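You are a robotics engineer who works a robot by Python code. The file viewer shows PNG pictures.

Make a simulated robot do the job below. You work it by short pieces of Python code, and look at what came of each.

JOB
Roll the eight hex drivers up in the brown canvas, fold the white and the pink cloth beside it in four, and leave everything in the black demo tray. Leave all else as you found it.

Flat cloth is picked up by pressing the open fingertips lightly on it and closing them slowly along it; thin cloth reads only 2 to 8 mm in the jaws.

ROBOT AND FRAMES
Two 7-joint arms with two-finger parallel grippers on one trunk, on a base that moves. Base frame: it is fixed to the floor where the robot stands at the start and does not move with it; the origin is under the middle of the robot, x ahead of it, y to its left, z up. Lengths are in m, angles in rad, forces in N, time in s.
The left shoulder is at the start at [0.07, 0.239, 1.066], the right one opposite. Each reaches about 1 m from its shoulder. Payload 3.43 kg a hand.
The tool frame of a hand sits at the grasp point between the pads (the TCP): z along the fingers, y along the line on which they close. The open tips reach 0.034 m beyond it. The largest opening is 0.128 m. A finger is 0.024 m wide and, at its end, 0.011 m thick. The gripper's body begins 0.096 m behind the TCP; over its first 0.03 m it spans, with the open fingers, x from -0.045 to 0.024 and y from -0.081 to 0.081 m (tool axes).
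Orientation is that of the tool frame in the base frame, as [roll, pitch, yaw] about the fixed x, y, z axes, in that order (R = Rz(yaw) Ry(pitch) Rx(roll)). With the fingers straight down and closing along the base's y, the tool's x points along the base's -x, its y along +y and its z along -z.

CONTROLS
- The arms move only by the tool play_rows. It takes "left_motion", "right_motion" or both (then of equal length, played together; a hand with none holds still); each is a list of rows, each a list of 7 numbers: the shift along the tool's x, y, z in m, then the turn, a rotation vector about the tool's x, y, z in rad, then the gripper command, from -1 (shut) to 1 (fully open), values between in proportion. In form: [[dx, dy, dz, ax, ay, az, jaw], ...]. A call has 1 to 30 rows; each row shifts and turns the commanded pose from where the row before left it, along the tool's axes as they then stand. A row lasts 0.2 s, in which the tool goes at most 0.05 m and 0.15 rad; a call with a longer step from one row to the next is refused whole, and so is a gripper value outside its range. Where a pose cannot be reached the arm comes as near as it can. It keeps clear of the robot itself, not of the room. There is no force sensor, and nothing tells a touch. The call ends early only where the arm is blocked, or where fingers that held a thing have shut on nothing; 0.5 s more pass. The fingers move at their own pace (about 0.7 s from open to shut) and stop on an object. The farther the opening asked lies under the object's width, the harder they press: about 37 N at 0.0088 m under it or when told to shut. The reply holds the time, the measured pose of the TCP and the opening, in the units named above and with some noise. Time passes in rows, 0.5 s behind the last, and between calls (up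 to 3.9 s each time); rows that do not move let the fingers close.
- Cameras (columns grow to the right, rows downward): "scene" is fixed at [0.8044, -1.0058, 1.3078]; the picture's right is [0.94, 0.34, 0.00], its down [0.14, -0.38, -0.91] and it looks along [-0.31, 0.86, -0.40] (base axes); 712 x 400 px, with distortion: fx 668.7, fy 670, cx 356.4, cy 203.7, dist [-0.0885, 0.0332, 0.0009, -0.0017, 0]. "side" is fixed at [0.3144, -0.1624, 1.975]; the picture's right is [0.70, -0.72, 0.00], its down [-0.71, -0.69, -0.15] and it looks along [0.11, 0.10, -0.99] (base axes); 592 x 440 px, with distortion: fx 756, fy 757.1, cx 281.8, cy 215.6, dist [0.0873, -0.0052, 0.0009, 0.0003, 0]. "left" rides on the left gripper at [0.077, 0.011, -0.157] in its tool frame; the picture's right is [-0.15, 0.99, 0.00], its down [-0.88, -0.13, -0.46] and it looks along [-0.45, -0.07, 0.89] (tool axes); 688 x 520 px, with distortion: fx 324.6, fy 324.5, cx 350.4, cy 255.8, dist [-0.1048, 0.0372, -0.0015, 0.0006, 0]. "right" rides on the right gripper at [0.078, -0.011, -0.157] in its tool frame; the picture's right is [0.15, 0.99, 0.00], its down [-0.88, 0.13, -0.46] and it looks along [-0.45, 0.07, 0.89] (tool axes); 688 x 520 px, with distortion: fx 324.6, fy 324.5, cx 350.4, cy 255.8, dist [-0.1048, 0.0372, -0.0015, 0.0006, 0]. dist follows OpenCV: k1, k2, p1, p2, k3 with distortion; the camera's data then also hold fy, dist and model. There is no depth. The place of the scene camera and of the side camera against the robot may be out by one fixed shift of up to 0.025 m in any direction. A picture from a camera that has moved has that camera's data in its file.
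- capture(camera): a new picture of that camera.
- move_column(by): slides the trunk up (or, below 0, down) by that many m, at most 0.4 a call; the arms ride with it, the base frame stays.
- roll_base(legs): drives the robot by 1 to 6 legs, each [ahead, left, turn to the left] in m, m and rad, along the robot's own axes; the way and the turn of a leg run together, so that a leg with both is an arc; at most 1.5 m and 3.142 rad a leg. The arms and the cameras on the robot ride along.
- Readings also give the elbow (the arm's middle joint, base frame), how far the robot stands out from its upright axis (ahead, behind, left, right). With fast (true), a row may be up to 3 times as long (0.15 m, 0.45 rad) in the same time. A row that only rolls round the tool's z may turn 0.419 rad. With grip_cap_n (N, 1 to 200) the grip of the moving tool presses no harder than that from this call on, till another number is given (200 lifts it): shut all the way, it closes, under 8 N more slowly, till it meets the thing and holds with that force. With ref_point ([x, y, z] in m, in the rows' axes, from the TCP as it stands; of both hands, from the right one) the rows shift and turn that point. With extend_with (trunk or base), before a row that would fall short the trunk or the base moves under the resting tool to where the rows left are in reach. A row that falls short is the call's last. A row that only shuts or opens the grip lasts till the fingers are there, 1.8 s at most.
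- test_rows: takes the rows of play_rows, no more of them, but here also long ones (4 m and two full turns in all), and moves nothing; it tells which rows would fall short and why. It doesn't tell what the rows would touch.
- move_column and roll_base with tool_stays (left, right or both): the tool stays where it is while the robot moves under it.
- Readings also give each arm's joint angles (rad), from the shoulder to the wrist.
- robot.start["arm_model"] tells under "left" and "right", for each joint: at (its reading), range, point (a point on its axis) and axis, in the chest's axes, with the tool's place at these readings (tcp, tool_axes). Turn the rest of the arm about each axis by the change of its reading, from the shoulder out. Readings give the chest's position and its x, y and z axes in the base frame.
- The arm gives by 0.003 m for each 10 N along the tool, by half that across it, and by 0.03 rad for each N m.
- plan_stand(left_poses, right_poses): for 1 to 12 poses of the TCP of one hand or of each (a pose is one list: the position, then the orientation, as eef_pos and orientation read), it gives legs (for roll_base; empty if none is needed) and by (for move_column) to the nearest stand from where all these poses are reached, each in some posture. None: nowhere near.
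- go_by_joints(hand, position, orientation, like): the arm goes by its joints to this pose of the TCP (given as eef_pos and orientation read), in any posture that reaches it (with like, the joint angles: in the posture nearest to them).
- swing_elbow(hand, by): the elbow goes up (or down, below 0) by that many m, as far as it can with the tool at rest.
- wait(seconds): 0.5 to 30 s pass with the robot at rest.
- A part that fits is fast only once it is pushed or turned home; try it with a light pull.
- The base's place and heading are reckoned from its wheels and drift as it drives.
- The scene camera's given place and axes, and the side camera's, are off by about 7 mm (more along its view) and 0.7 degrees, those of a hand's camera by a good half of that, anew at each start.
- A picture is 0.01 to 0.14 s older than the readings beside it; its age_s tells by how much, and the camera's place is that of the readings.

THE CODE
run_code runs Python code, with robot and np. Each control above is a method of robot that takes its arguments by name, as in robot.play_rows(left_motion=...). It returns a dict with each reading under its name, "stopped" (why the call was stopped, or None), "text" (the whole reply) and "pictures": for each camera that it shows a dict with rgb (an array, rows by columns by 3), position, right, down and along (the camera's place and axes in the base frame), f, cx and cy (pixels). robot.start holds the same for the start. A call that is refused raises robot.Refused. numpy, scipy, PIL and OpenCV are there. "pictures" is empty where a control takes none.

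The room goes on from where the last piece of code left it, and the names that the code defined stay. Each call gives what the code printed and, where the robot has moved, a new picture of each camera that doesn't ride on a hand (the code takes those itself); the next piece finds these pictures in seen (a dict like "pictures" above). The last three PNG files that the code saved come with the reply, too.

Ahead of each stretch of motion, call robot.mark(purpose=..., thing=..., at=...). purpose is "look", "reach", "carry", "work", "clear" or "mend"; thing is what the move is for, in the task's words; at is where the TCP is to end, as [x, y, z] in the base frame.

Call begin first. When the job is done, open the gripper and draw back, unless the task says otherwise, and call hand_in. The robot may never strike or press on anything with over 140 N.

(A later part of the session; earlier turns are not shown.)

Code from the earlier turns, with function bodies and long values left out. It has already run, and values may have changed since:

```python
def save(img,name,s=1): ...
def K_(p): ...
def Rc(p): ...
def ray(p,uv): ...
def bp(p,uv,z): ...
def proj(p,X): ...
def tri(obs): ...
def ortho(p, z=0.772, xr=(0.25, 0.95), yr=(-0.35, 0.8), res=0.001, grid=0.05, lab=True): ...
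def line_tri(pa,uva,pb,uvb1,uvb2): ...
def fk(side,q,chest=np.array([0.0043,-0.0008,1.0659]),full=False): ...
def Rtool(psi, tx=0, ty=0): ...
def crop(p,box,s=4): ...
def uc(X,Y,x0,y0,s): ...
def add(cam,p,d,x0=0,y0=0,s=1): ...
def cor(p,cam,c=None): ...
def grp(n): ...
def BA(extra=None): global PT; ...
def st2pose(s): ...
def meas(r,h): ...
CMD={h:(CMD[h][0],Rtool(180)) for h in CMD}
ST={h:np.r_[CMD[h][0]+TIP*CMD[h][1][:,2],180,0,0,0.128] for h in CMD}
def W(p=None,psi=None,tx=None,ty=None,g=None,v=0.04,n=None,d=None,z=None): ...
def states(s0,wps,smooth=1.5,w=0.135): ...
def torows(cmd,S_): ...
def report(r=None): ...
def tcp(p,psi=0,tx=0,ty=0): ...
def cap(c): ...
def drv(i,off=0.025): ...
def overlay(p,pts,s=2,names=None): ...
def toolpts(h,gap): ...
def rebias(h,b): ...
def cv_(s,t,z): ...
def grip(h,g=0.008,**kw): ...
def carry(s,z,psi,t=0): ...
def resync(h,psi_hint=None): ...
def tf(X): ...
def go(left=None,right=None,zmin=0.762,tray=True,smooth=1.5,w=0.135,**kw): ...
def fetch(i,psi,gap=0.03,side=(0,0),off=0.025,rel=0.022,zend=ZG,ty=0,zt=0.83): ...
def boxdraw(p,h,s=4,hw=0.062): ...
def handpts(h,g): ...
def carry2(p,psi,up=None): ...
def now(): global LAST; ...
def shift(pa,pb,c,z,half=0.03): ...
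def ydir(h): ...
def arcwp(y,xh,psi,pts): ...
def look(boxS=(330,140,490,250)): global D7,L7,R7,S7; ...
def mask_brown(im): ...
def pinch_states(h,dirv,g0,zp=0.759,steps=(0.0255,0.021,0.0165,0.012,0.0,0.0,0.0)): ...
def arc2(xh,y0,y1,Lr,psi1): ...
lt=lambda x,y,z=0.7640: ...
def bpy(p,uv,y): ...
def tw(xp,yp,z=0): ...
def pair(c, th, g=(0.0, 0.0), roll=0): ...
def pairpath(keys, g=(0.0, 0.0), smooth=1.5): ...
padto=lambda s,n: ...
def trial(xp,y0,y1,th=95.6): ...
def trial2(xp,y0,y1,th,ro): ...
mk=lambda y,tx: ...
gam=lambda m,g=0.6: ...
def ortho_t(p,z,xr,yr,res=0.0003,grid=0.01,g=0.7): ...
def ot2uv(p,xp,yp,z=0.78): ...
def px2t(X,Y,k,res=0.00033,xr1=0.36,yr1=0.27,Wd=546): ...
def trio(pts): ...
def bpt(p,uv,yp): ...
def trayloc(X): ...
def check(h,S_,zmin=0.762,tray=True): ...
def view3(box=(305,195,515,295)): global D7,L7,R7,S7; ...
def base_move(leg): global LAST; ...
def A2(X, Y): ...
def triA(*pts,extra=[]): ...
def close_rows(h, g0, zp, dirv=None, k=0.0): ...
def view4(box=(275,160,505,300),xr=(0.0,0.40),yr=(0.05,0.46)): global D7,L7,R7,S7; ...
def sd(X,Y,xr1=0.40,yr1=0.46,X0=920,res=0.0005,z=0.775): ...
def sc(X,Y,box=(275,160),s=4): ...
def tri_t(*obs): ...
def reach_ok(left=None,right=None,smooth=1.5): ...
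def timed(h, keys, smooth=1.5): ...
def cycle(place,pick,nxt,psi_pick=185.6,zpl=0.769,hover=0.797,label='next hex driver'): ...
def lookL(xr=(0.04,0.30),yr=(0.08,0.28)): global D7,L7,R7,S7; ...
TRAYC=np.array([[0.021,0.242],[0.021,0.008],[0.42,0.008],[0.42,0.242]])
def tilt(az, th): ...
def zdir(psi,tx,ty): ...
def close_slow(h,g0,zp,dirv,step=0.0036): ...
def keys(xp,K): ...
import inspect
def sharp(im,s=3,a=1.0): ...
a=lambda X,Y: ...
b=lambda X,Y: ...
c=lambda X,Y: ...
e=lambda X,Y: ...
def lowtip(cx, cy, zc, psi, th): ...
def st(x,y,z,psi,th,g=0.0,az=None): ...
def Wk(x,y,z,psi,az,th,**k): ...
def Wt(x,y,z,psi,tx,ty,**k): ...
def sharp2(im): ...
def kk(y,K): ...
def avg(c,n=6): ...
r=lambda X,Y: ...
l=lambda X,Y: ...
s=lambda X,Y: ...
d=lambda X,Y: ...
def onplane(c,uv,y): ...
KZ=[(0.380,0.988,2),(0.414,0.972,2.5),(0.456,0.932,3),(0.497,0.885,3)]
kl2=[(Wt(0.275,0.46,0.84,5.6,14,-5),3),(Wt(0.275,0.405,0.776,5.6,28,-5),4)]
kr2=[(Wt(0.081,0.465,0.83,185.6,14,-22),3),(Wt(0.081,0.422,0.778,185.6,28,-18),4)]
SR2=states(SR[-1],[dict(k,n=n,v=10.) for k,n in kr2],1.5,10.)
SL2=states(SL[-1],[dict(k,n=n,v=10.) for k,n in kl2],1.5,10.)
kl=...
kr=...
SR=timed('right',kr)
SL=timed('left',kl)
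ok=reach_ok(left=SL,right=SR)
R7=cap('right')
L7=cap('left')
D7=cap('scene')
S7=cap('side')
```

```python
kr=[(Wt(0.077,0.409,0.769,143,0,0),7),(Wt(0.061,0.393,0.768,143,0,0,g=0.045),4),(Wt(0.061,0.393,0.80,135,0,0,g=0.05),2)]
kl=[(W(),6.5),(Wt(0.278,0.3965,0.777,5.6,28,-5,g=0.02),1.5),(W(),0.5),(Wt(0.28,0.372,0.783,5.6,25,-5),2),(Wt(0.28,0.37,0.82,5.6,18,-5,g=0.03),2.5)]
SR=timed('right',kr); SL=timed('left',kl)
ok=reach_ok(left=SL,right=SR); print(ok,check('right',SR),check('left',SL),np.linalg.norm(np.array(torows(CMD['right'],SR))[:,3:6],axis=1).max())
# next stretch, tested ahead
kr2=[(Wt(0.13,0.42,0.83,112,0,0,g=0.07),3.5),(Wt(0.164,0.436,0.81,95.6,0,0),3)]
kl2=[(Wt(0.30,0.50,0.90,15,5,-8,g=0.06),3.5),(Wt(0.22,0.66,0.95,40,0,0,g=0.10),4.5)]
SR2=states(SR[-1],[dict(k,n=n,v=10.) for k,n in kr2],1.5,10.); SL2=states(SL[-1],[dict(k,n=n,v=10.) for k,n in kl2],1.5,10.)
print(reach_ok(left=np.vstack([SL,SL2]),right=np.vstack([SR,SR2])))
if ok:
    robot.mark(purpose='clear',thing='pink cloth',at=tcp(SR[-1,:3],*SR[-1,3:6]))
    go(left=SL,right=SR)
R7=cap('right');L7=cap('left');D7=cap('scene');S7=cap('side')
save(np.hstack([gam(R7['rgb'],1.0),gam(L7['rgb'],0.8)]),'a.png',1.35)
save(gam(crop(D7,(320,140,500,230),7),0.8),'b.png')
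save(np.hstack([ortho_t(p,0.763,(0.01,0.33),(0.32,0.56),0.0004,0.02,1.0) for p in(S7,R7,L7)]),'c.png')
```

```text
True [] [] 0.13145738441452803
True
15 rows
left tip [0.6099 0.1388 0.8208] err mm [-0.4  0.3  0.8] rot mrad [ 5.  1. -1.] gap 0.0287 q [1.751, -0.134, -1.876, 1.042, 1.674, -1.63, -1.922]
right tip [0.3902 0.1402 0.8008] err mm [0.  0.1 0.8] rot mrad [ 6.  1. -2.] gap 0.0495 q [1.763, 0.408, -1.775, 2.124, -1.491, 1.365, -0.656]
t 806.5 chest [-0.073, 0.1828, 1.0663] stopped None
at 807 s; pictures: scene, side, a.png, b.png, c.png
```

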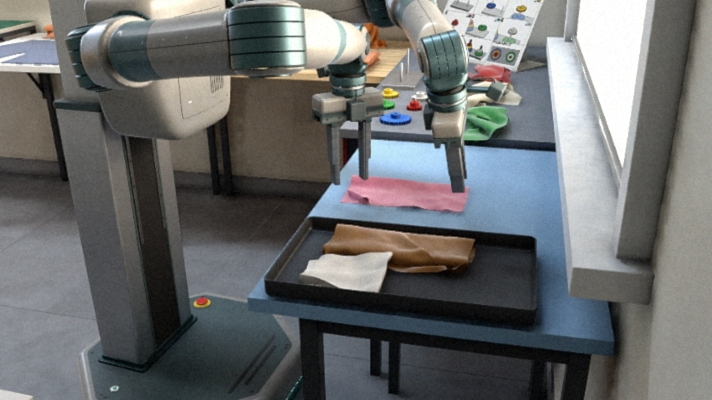

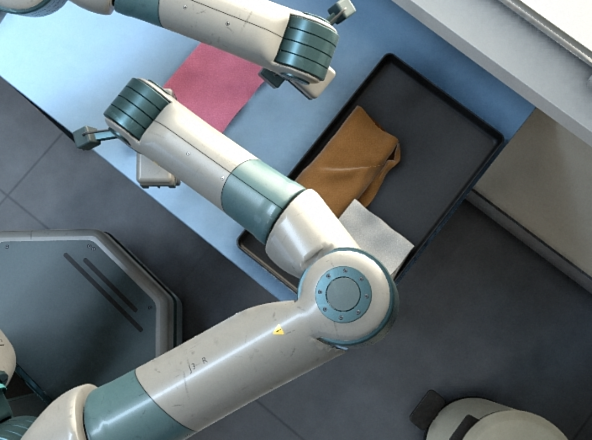

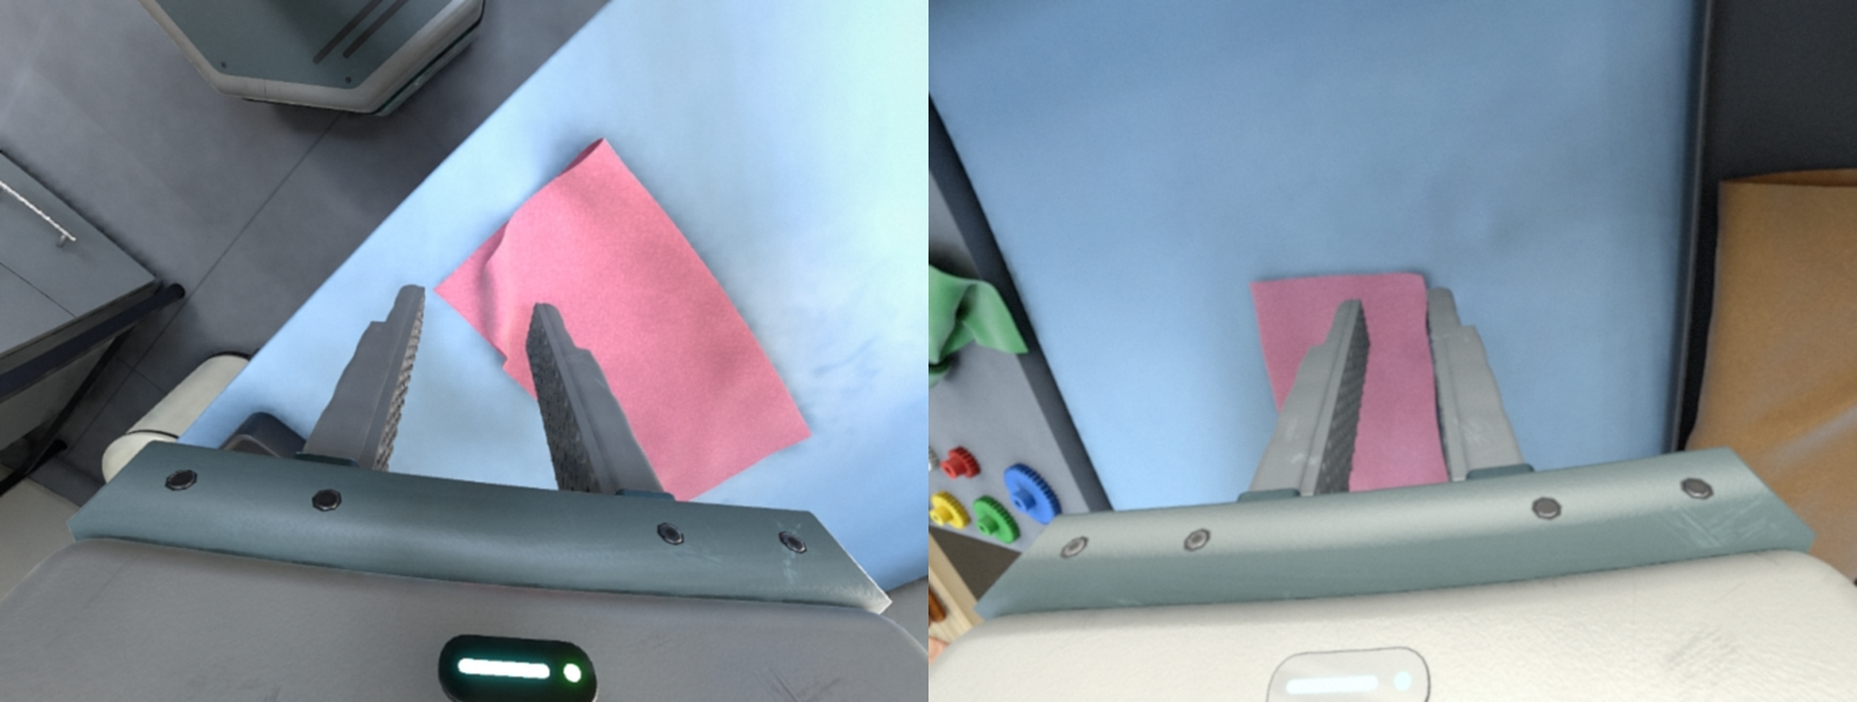

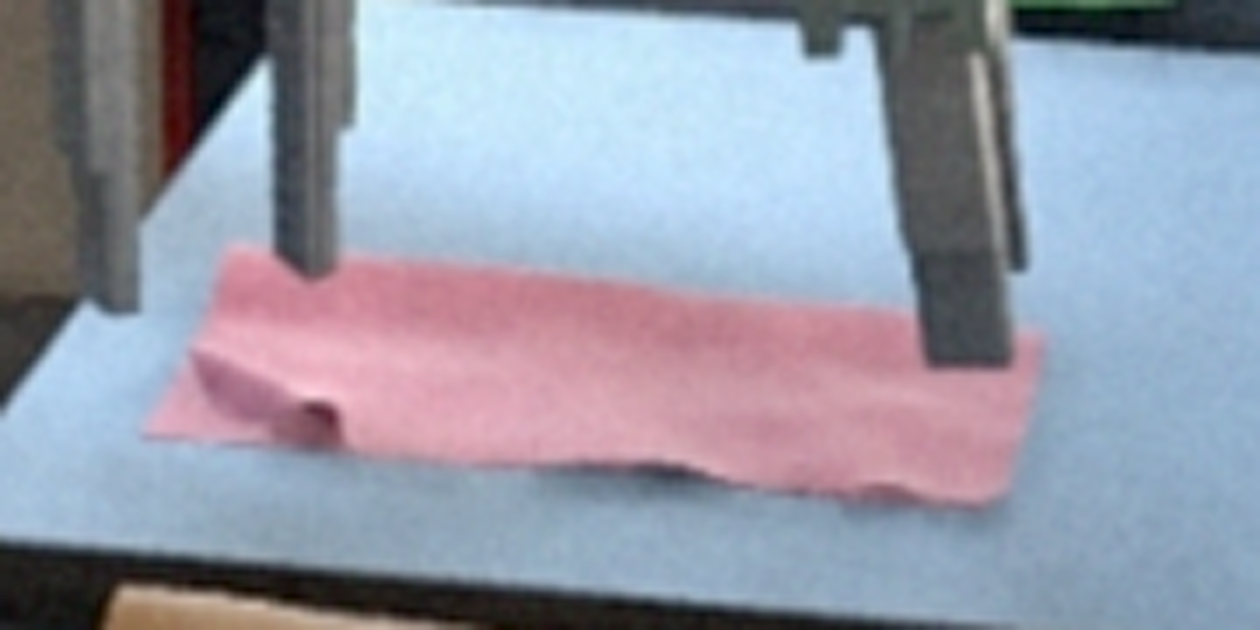

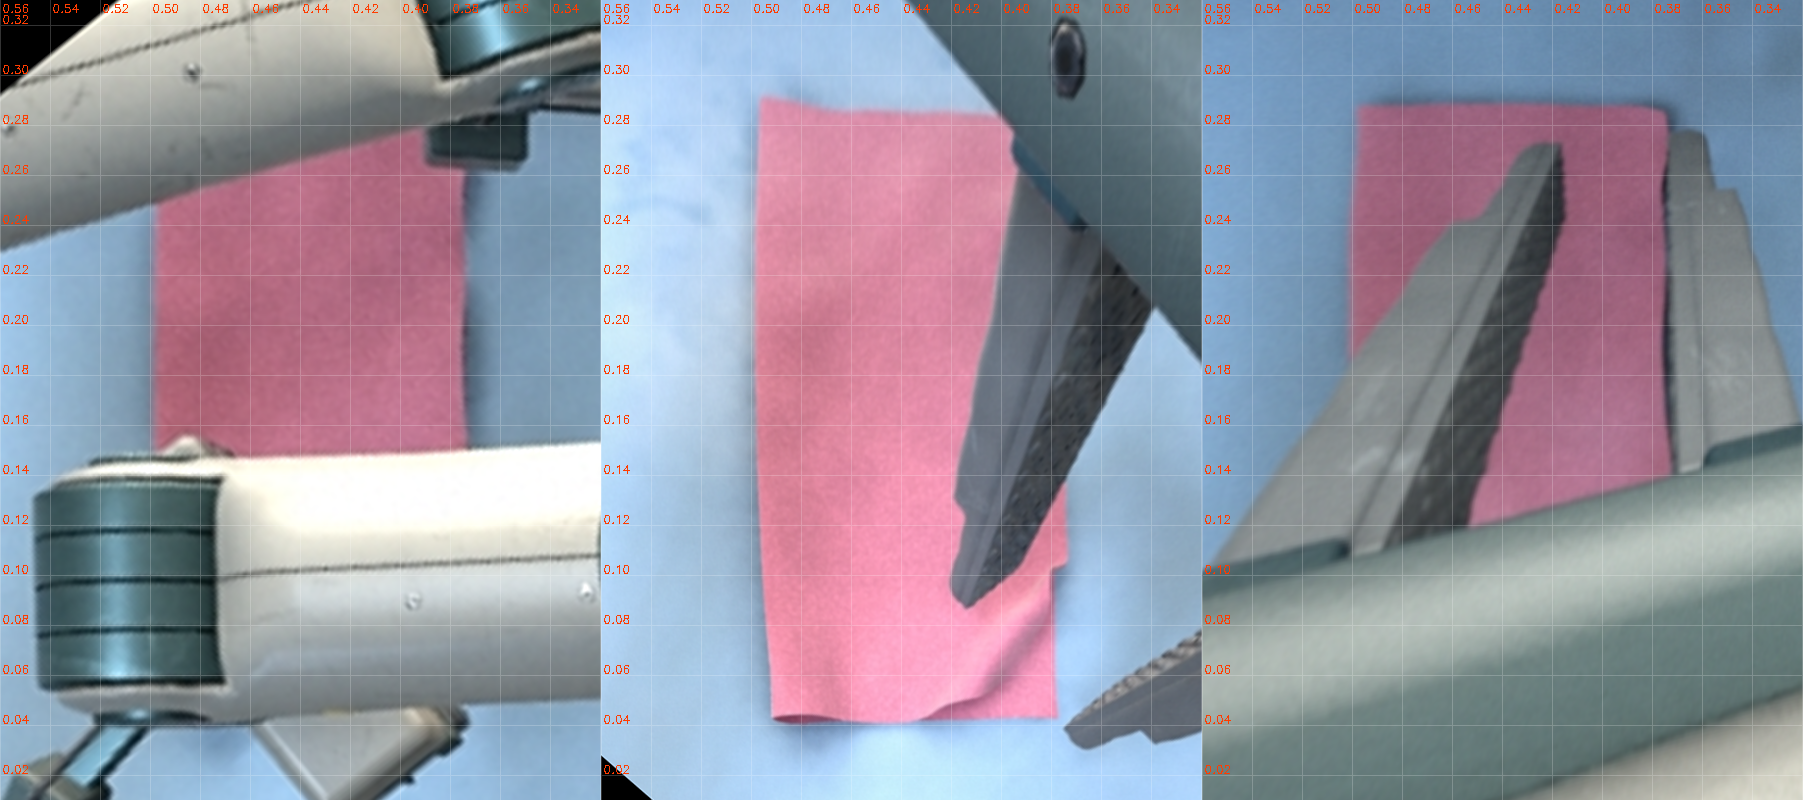

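```python
save(sharp(crop(R7,(310,130,430,300),6),7),'c.png')
kr2=[(Wt(0.125,0.42,0.815,110,0,0,g=0.07),3.5),(Wt(0.164,0.4355,0.795,95.6,0,0),3),(W(z=0.768),1.5),(W(z=0.758),1.5)]
kl2=[(Wt(0.31,0.50,0.90,15,5,-8,g=0.06),3.5),(Wt(0.20,0.68,0.96,45,0,0,g=0.10),6)]
SR=timed('right',kr2); SL=timed('left',kl2)
ok=reach_ok(left=SL,right=SR); print(ok,check('right',SR,0.757),check('left',SL))
if ok:
    robot.mark(purpose='reach',thing='pink cloth',at=tcp(SR[-1,:3],*SR[-1,3:6]))
    go(left=SL,right=SR,zmin=0.757)
    R6=cap('right')
    robot.mark(purpose='work',thing='pink cloth',at=tcp(SR[-1,:3],*SR[-1,3:6]))
    ex=[]
    for g_ in(0.064,0.058,0.052,0.046,0.04):
        s=ST['right'].copy(); s[6]=g_; ex.append(s)
    go(right=np.array(ex),zmin=0.757)
R7=cap('right');D7=avg('scene',4)
save(np.hstack([ortho_t(p,0.763,(0.01,0.33),(0.32,0.56),0.0004,0.02,1.0) for p in(R6,R7)]),'a.png')
save(sharp(gam(crop(D7,(330,160,480,225),9),0.8),9),'b.png')
```

```text
True [] []
11 rows
left tip [0.4992 0.4389 0.9615] err mm [-1.1 -0.3  1.5] rot mrad [ 3.  5. -3.] gap 0.1007 q [2.021, 0.77, -1.763, 1.794, 1.909, -1.628, -1.365]
right tip [0.4893 0.1939 0.7615] err mm [0.8 1.6 3.5] rot mrad [ 2. -0.  0.] gap 0.0693 q [1.698, 0.255, -1.833, 1.726, -1.485, 1.323, -0.215]
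t 810.1 chest [-0.0739, 0.1847, 1.067] stopped None
5 rows
left tip [0.4995 0.4385 0.9614] err mm [-0.8 -0.7  1.4] rot mrad [ 3.  5. -3.] gap 0.1007 q [2.021, 0.768, -1.763, 1.794, 1.909, -1.628, -1.365]
right tip [0.4891 0.194  0.7615] err mm [0.6 1.7 3.5] rot mrad [ 2. -0. -2.] gap 0.0399 q [1.698, 0.255, -1.833, 1.728, -1.485, 1.323, -0.211]
t 811.4 chest [-0.0738, 0.1848, 1.067] stopped None
at 811 s; pictures: scene, side, c.png, a.png, b.png
```

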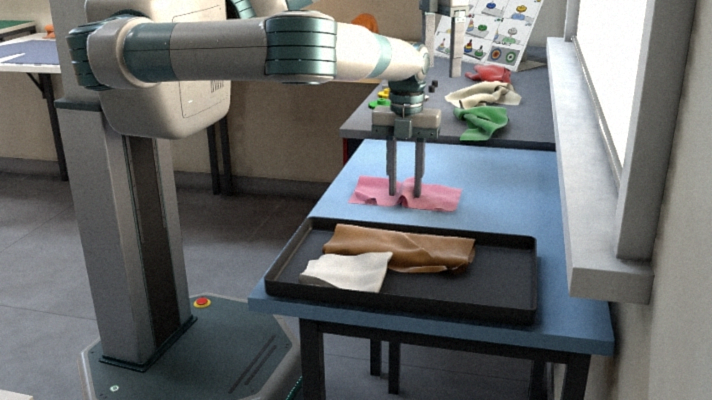

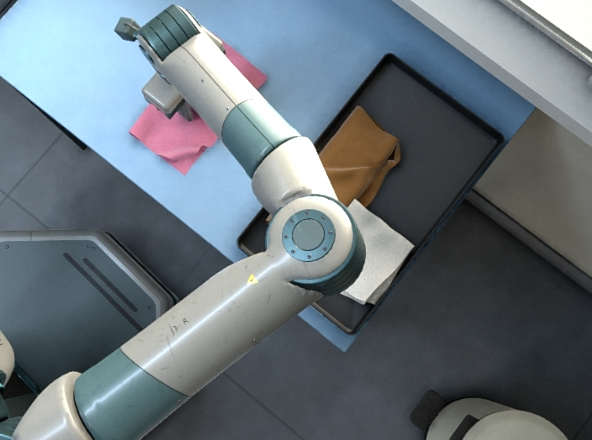

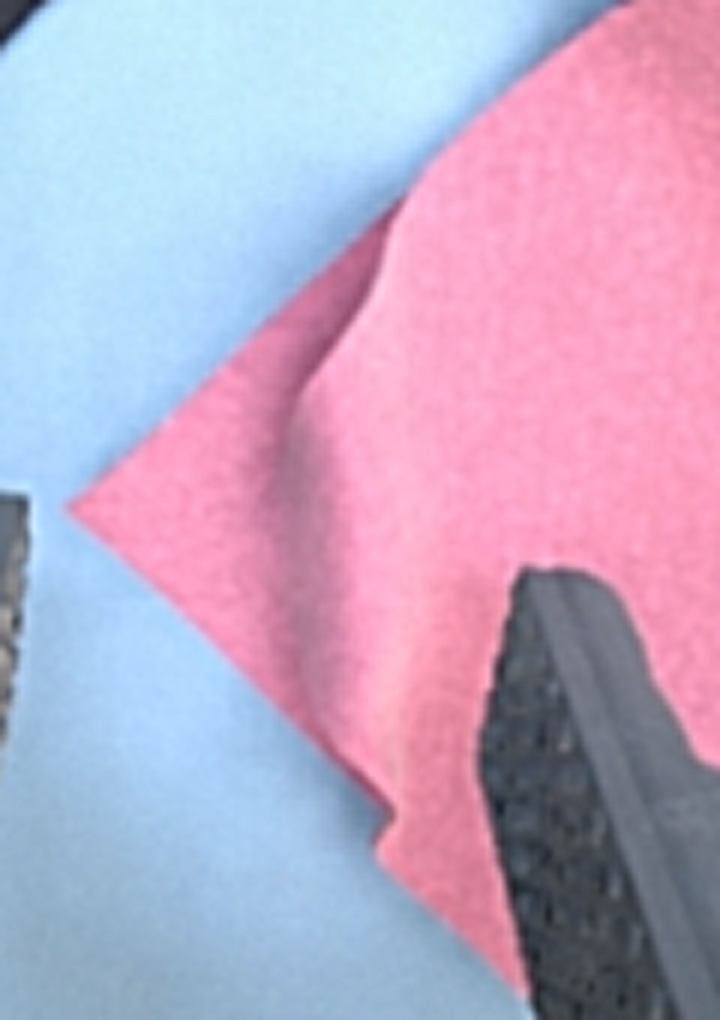

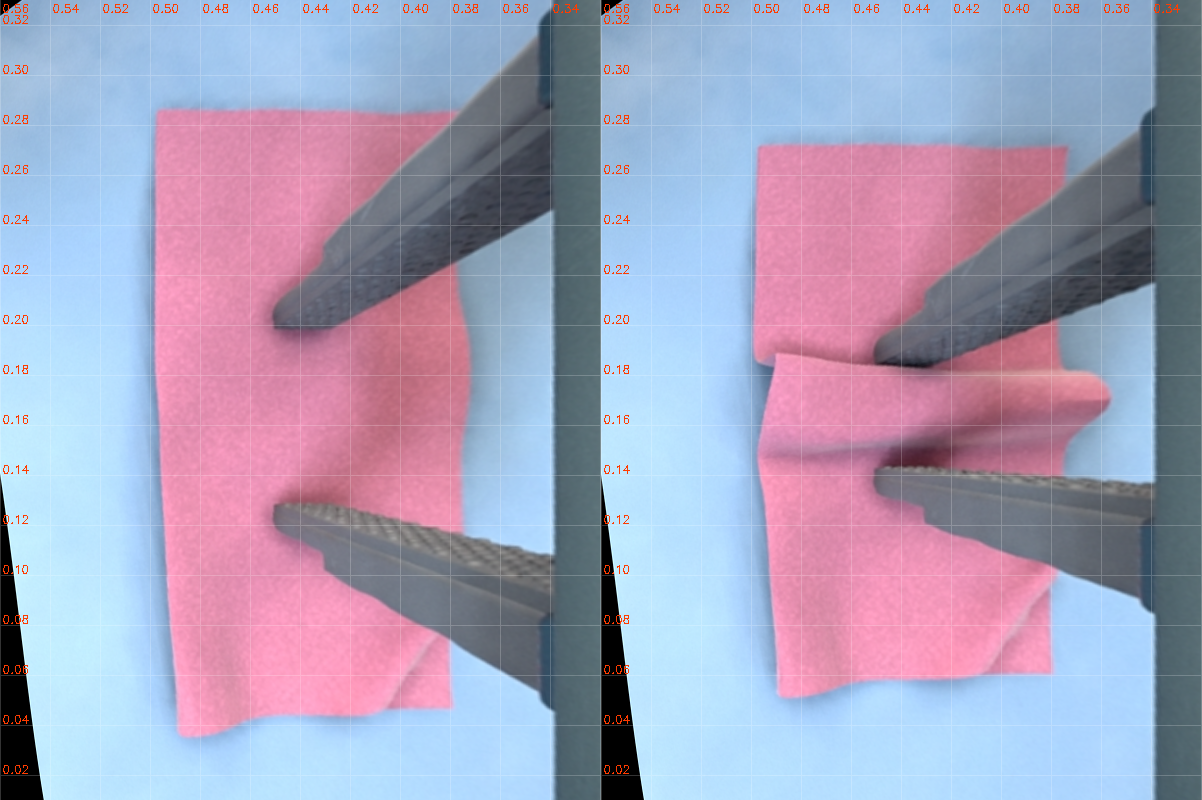

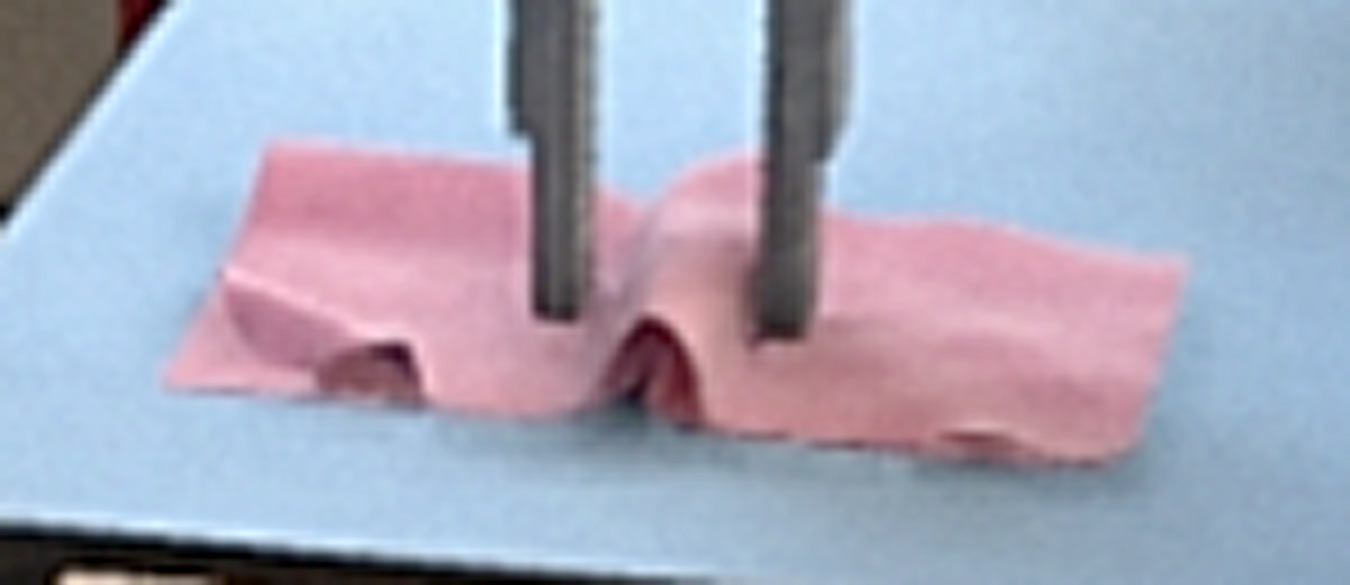

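```python
r=go(right=close_slow('right',0.04,0.758,[0,0,0],0.0056),zmin=0.757)
go(right=[W(z=0.80,n=2.5)],zmin=0.757)
R7=cap('right');D7=avg('scene',3)
save(gam(R7['rgb'],1.0),'a.png',1.5)
save(sharp(gam(crop(D7,(330,150,480,225),9),0.8),9),'b.png')
```

```text
7 rows
left tip [0.4996 0.4385 0.9614] err mm [-0.7 -0.7  1.4] rot mrad [ 3.  5. -3.] gap 0.1007 q [2.021, 0.768, -1.763, 1.794, 1.909, -1.628, -1.365]
right tip [0.4893 0.1937 0.7616] err mm [0.8 1.4 3. ] rot mrad [ 3. -1. -4.] gap 0.0033 q [1.698, 0.257, -1.833, 1.73, -1.487, 1.323, -0.209]
t 818.8 chest [-0.0736, 0.1848, 1.067] stopped None
4 rows
left tip [0.4997 0.4385 0.9614] err mm [-0.6 -0.7  1.4] rot mrad [ 3.  6. -3.] gap 0.1007 q [2.021, 0.77, -1.763, 1.796, 1.909, -1.628, -1.365]
right tip [0.4886 0.1918 0.8005] err mm [ 0.2 -0.5  0.5] rot mrad [ 2.  2. -4.] gap 0.0033 q [1.749, 0.267, -1.792, 1.738, -1.431, 1.37, -0.22]
t 820.9 chest [-0.0733, 0.1847, 1.067] stopped None
at 821 s; pictures: scene, side, a.png, b.png
```

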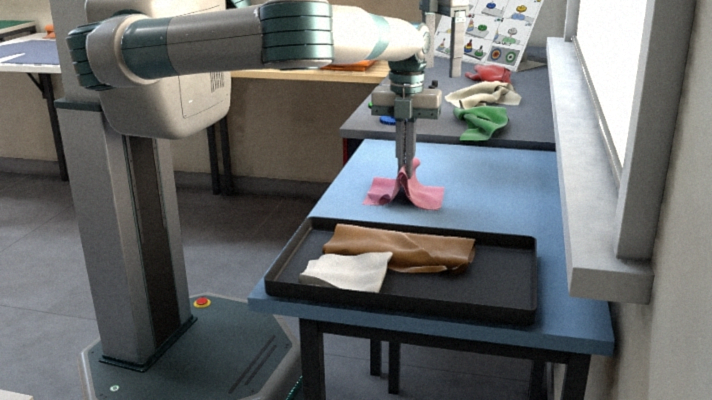

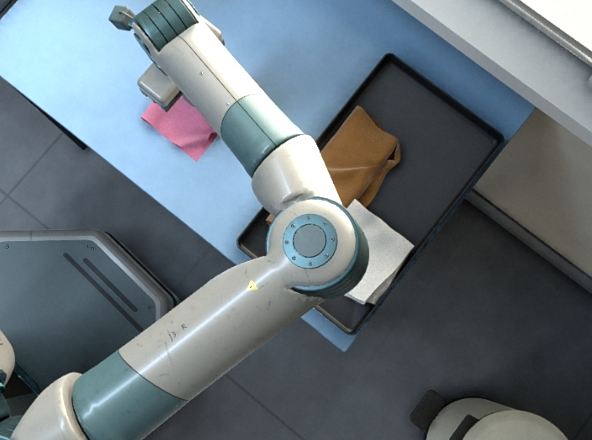

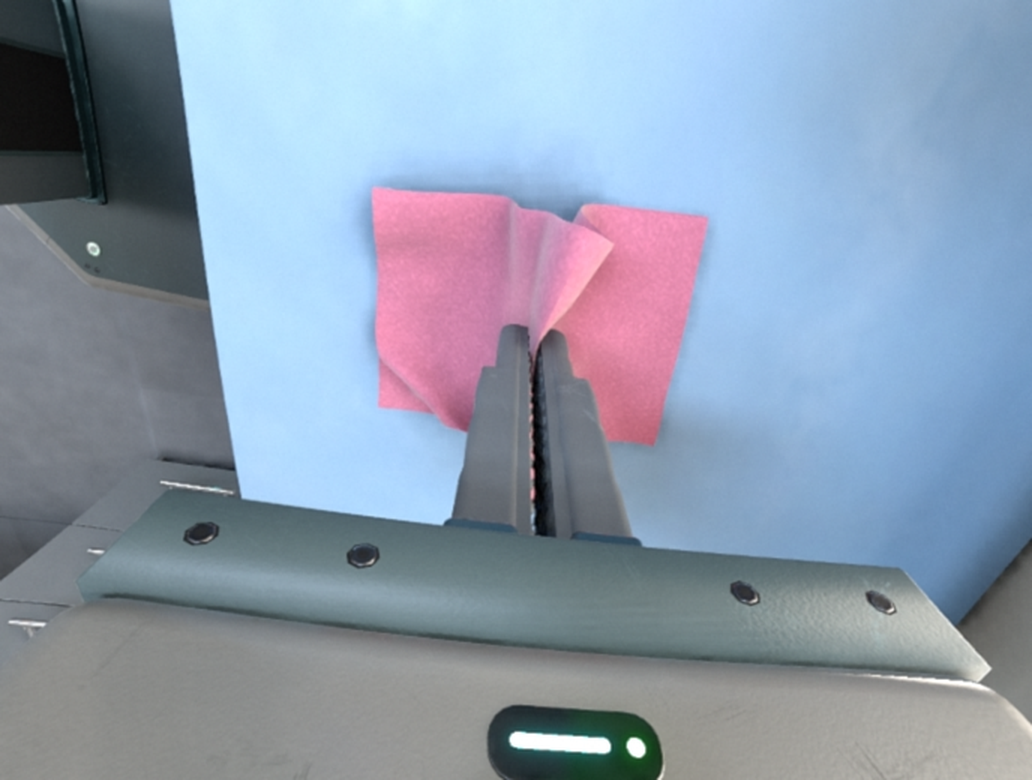

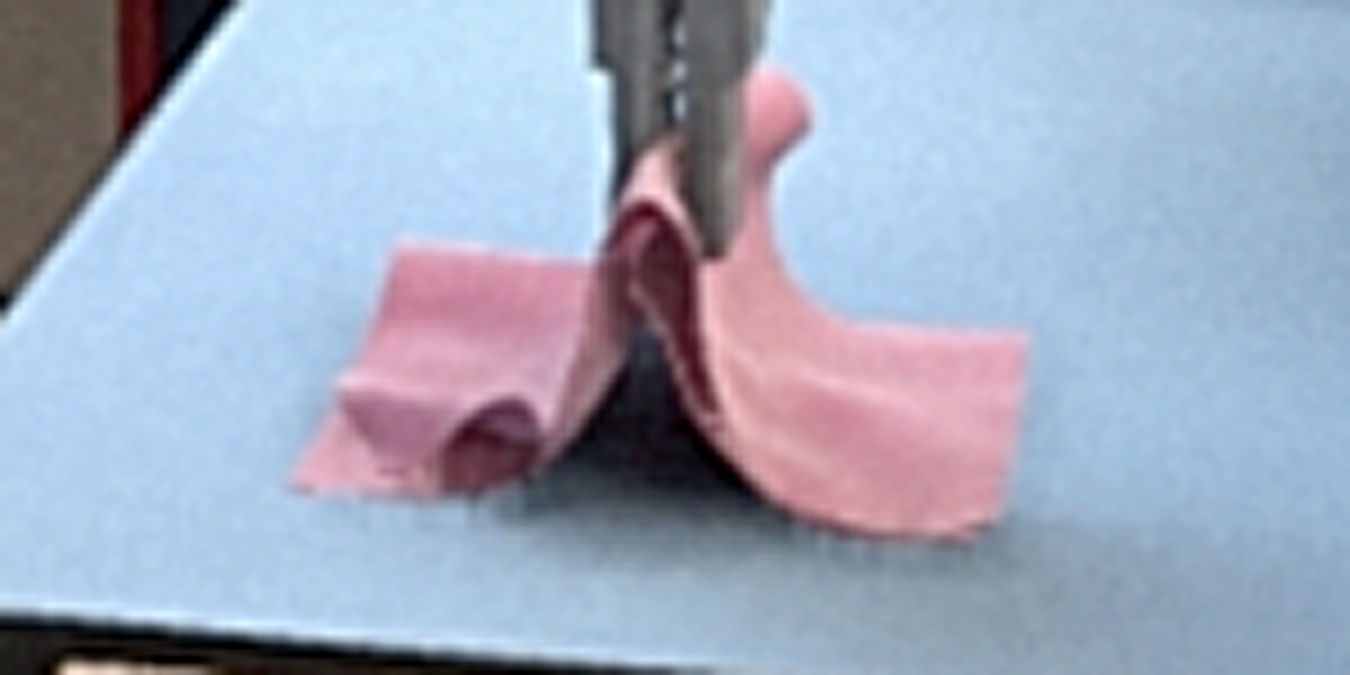

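```python
wr=[Wt(0.166,0.43,0.89,95.6,0,0,v=0.025),Wt(0.21,0.35,0.925,95.6,0,-4,v=0.03),Wt(0.33,0.13,0.925,95.6,0,-13,v=0.035),Wt(0.36,0.085,0.895,95.6,0,-15,v=0.02)]
S_=states(ST['right'],wr); ok=reach_ok(right=wr); print(ok,check('right',S_))
if ok:
    robot.mark(purpose='carry',thing='pink cloth',at=tcp(tw(0.30,0.08,0.78),95.6,0,-38))
    go(right=wr)
R7=cap('right');D7=avg('scene',4);S7=cap('side')
save(gam(R7['rgb'],0.8),'a.png',1.6)
save(sharp(gam(crop(D7,(400,190,570,340),6),0.7),6),'b.png')
save(crop(S7,(300,40,540,260),4),'c.png')
```

```text
True []
19 rows
left tip [0.4997 0.4376 0.9616] err mm [-0.6 -1.7  1.6] rot mrad [ 5.  5. -3.] gap 0.1007 q [2.023, 0.768, -1.761, 1.794, 1.911, -1.63, -1.365]
right tip [ 0.7175 -0.139   0.8961] err mm [-0.3 -1.5  1.1] rot mrad [-1. -1. -0.] gap 0.0033 q [1.815, 0.674, -1.763, 1.255, -1.525, 1.37, -1.082]
t 825.8 chest [-0.0732, 0.1836, 1.066] stopped None
at 826 s; pictures: scene, side, a.png, b.png, c.png
```

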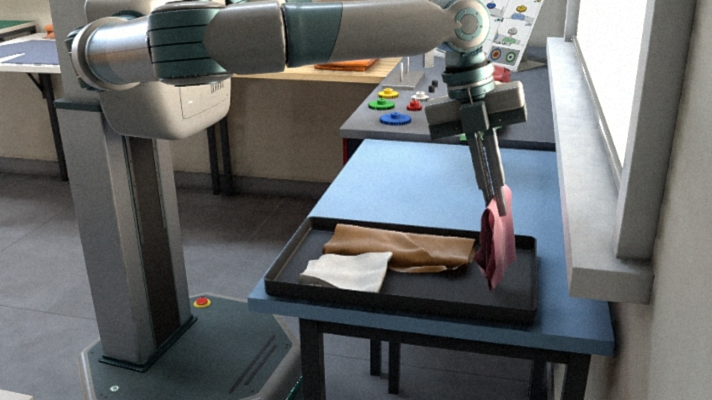

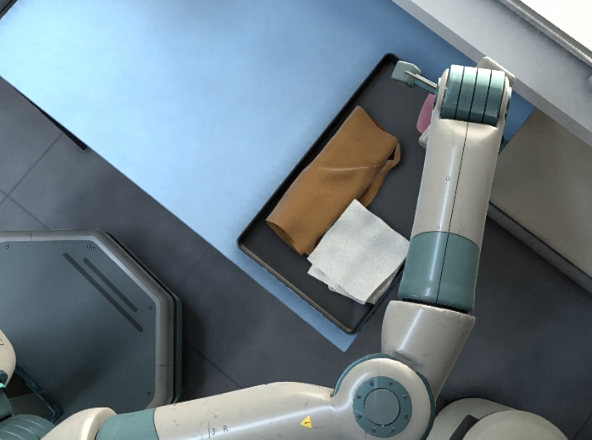

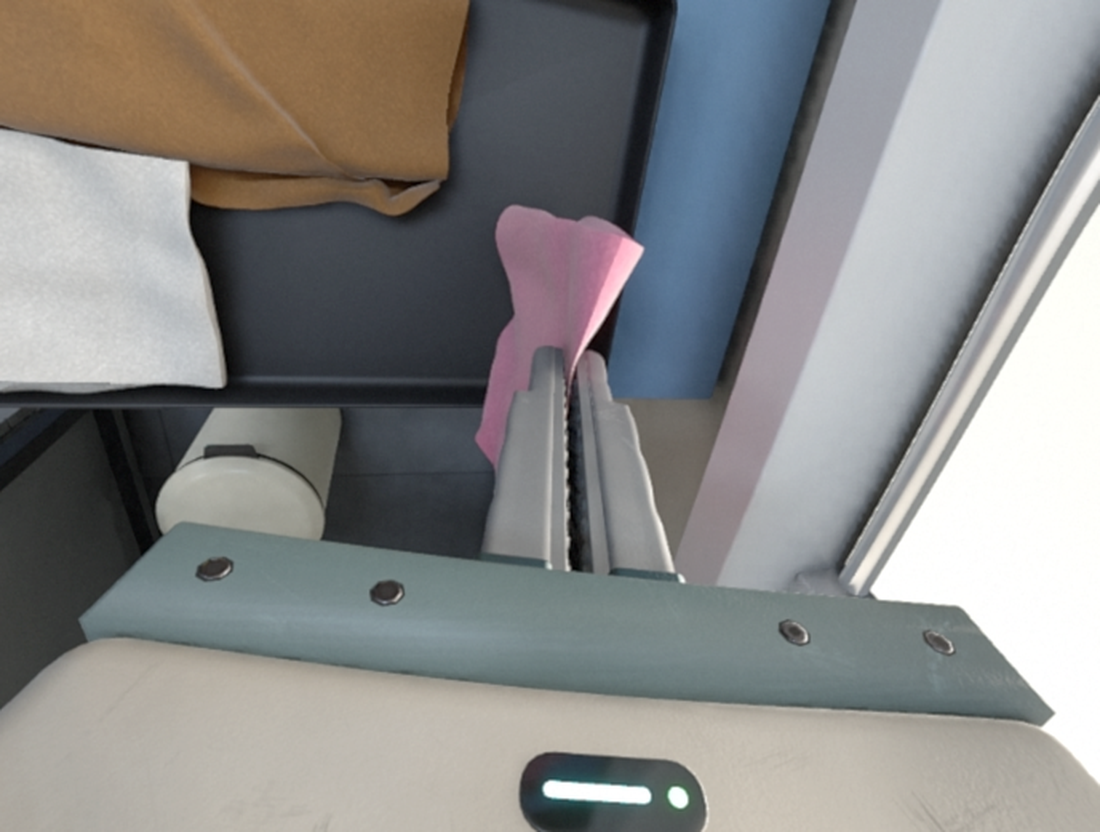

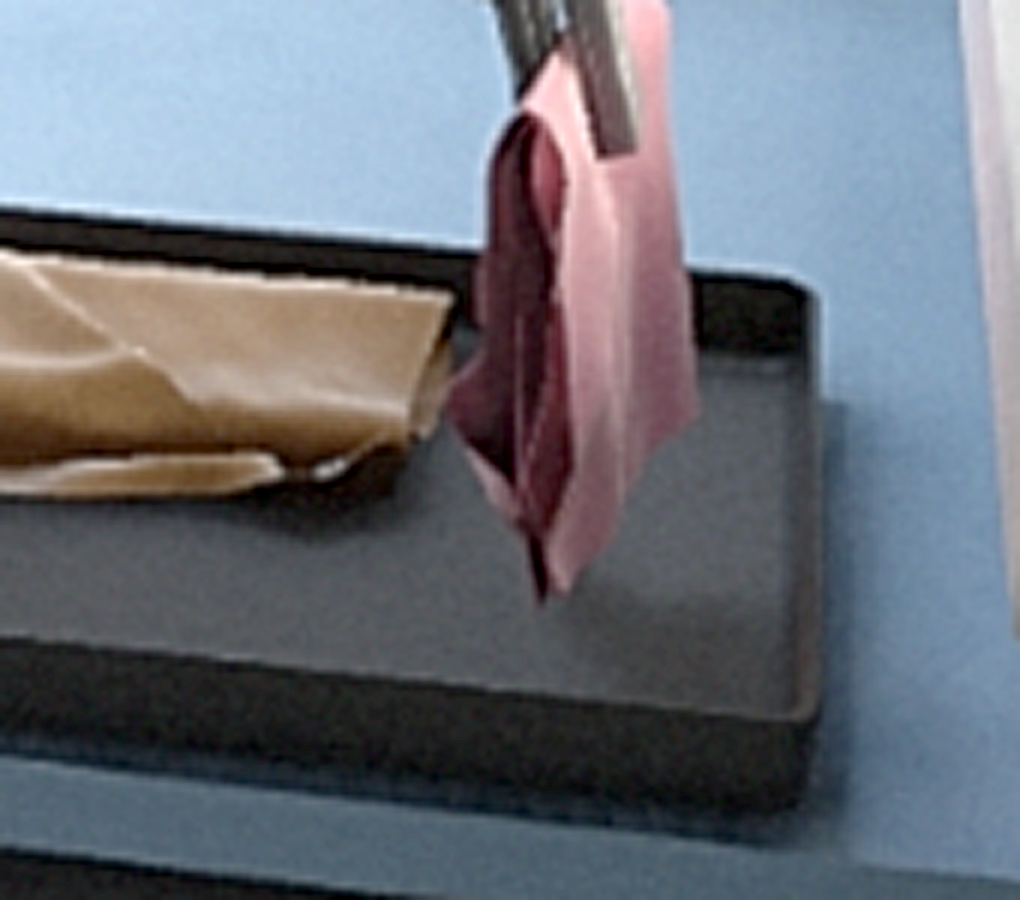

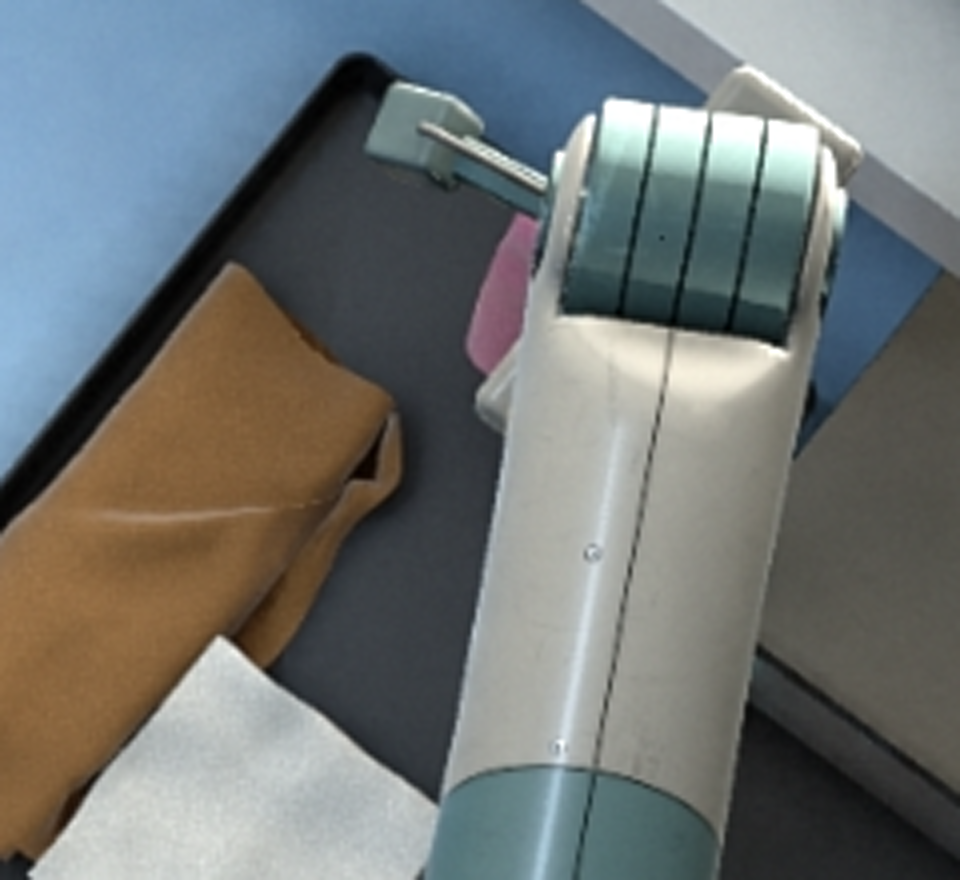

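```python
r=lambda X,Y:(R7,((X+.5)/1.6-.5,(Y+.5)/1.6-.5)); d=lambda X,Y:(D7,uc(X,Y,400,190,6)); s=lambda X,Y:(S7,uc(X,Y,300,40,4))
print('A crease',tri_t(r(475,438),d(443,410)))
print('closed near',tri_t(r(510,207),s(470,350)))
print('closed far',tri_t(r(592,217),d(697,420)))
print('closed top',tri_t(r(643,247),d(665,0)))
for y in(0.02,0.03,0.04): print('open corners',onplane(*d(541,603),y),onplane(*d(563,595),y),'top',onplane(*d(527,112),y))
print('white far edge',tf(bp(*r(227,387),0.775)),tf(bp(*r(190,162),0.78)),'tail',tf(bp(*r(395,215),0.77)),tf(bp(*r(445,182),0.78)))
print('rim',tf(bp(*r(300,407),0.788)),tf(bp(*r(640,230),0.788)))
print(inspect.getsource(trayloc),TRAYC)
```

```text
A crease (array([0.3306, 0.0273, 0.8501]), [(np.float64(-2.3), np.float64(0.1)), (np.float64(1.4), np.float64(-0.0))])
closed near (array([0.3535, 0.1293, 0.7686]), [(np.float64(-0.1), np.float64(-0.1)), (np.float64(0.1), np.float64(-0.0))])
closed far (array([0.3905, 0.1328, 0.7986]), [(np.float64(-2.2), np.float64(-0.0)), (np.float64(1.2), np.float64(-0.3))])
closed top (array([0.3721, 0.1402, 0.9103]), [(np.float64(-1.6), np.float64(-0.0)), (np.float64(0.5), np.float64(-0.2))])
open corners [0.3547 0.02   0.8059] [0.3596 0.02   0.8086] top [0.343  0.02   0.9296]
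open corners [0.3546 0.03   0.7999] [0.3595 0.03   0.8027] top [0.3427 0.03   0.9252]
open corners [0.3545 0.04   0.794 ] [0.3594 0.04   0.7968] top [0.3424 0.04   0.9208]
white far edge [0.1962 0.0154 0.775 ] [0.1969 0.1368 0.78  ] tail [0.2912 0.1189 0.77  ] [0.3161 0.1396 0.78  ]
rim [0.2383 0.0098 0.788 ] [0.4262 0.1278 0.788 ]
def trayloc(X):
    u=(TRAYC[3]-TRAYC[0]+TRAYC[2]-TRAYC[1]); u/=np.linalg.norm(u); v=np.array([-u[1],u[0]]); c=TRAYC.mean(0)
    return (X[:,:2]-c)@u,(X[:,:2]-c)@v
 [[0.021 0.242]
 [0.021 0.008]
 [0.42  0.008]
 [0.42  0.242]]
at 826 s; pictures: none, as the robot has not moved
```

```python
Y=0.083
kr=[(Wt(0.371,Y,0.863,95.6,0,-18),2),(Wt(0.343,Y,0.849,95.6,0,-25),2.5),(Wt(0.311,Y,0.816,95.6,0,-35),3),(Wt(0.286,Y,0.781,95.6,0,-46),3)]
SR=timed('right',kr); ok=reach_ok(right=SR); print(ok,check('right',SR))
if ok:
    robot.mark(purpose='carry',thing='pink cloth',at=tcp(SR[-1,:3],*SR[-1,3:6]))
    go(right=SR)
R7=cap('right');D7=avg('scene',4);S7=cap('side')
save(gam(R7['rgb'],0.8),'a.png',1.6)
save(sharp(gam(crop(D7,(370,210,560,330),6),0.7),6),'b.png')
save(np.hstack([ortho_t(p,0.768,(0.18,0.44),(-0.01,0.21),0.0003,0.02,0.8) for p in(S7,R7)]),'c.png')
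```

```text
True []
12 rows
left tip [0.4997 0.4373 0.9617] err mm [-0.6 -2.   1.7] rot mrad [ 5.  5. -3.] gap 0.1007 q [2.021, 0.768, -1.761, 1.792, 1.911, -1.63, -1.367]
right tip [ 0.6443 -0.1472  0.7818] err mm [-0.1 -0.5  0.8] rot mrad [ 2. -1. -4.] gap 0.0033 q [1.567, 1.031, -1.84, 2.012, -2.505, 0.998, -0.316]
t 828.5 chest [-0.0738, 0.1833, 1.0662] stopped None
at 829 s; pictures: scene, side, a.png, b.png, c.png
```

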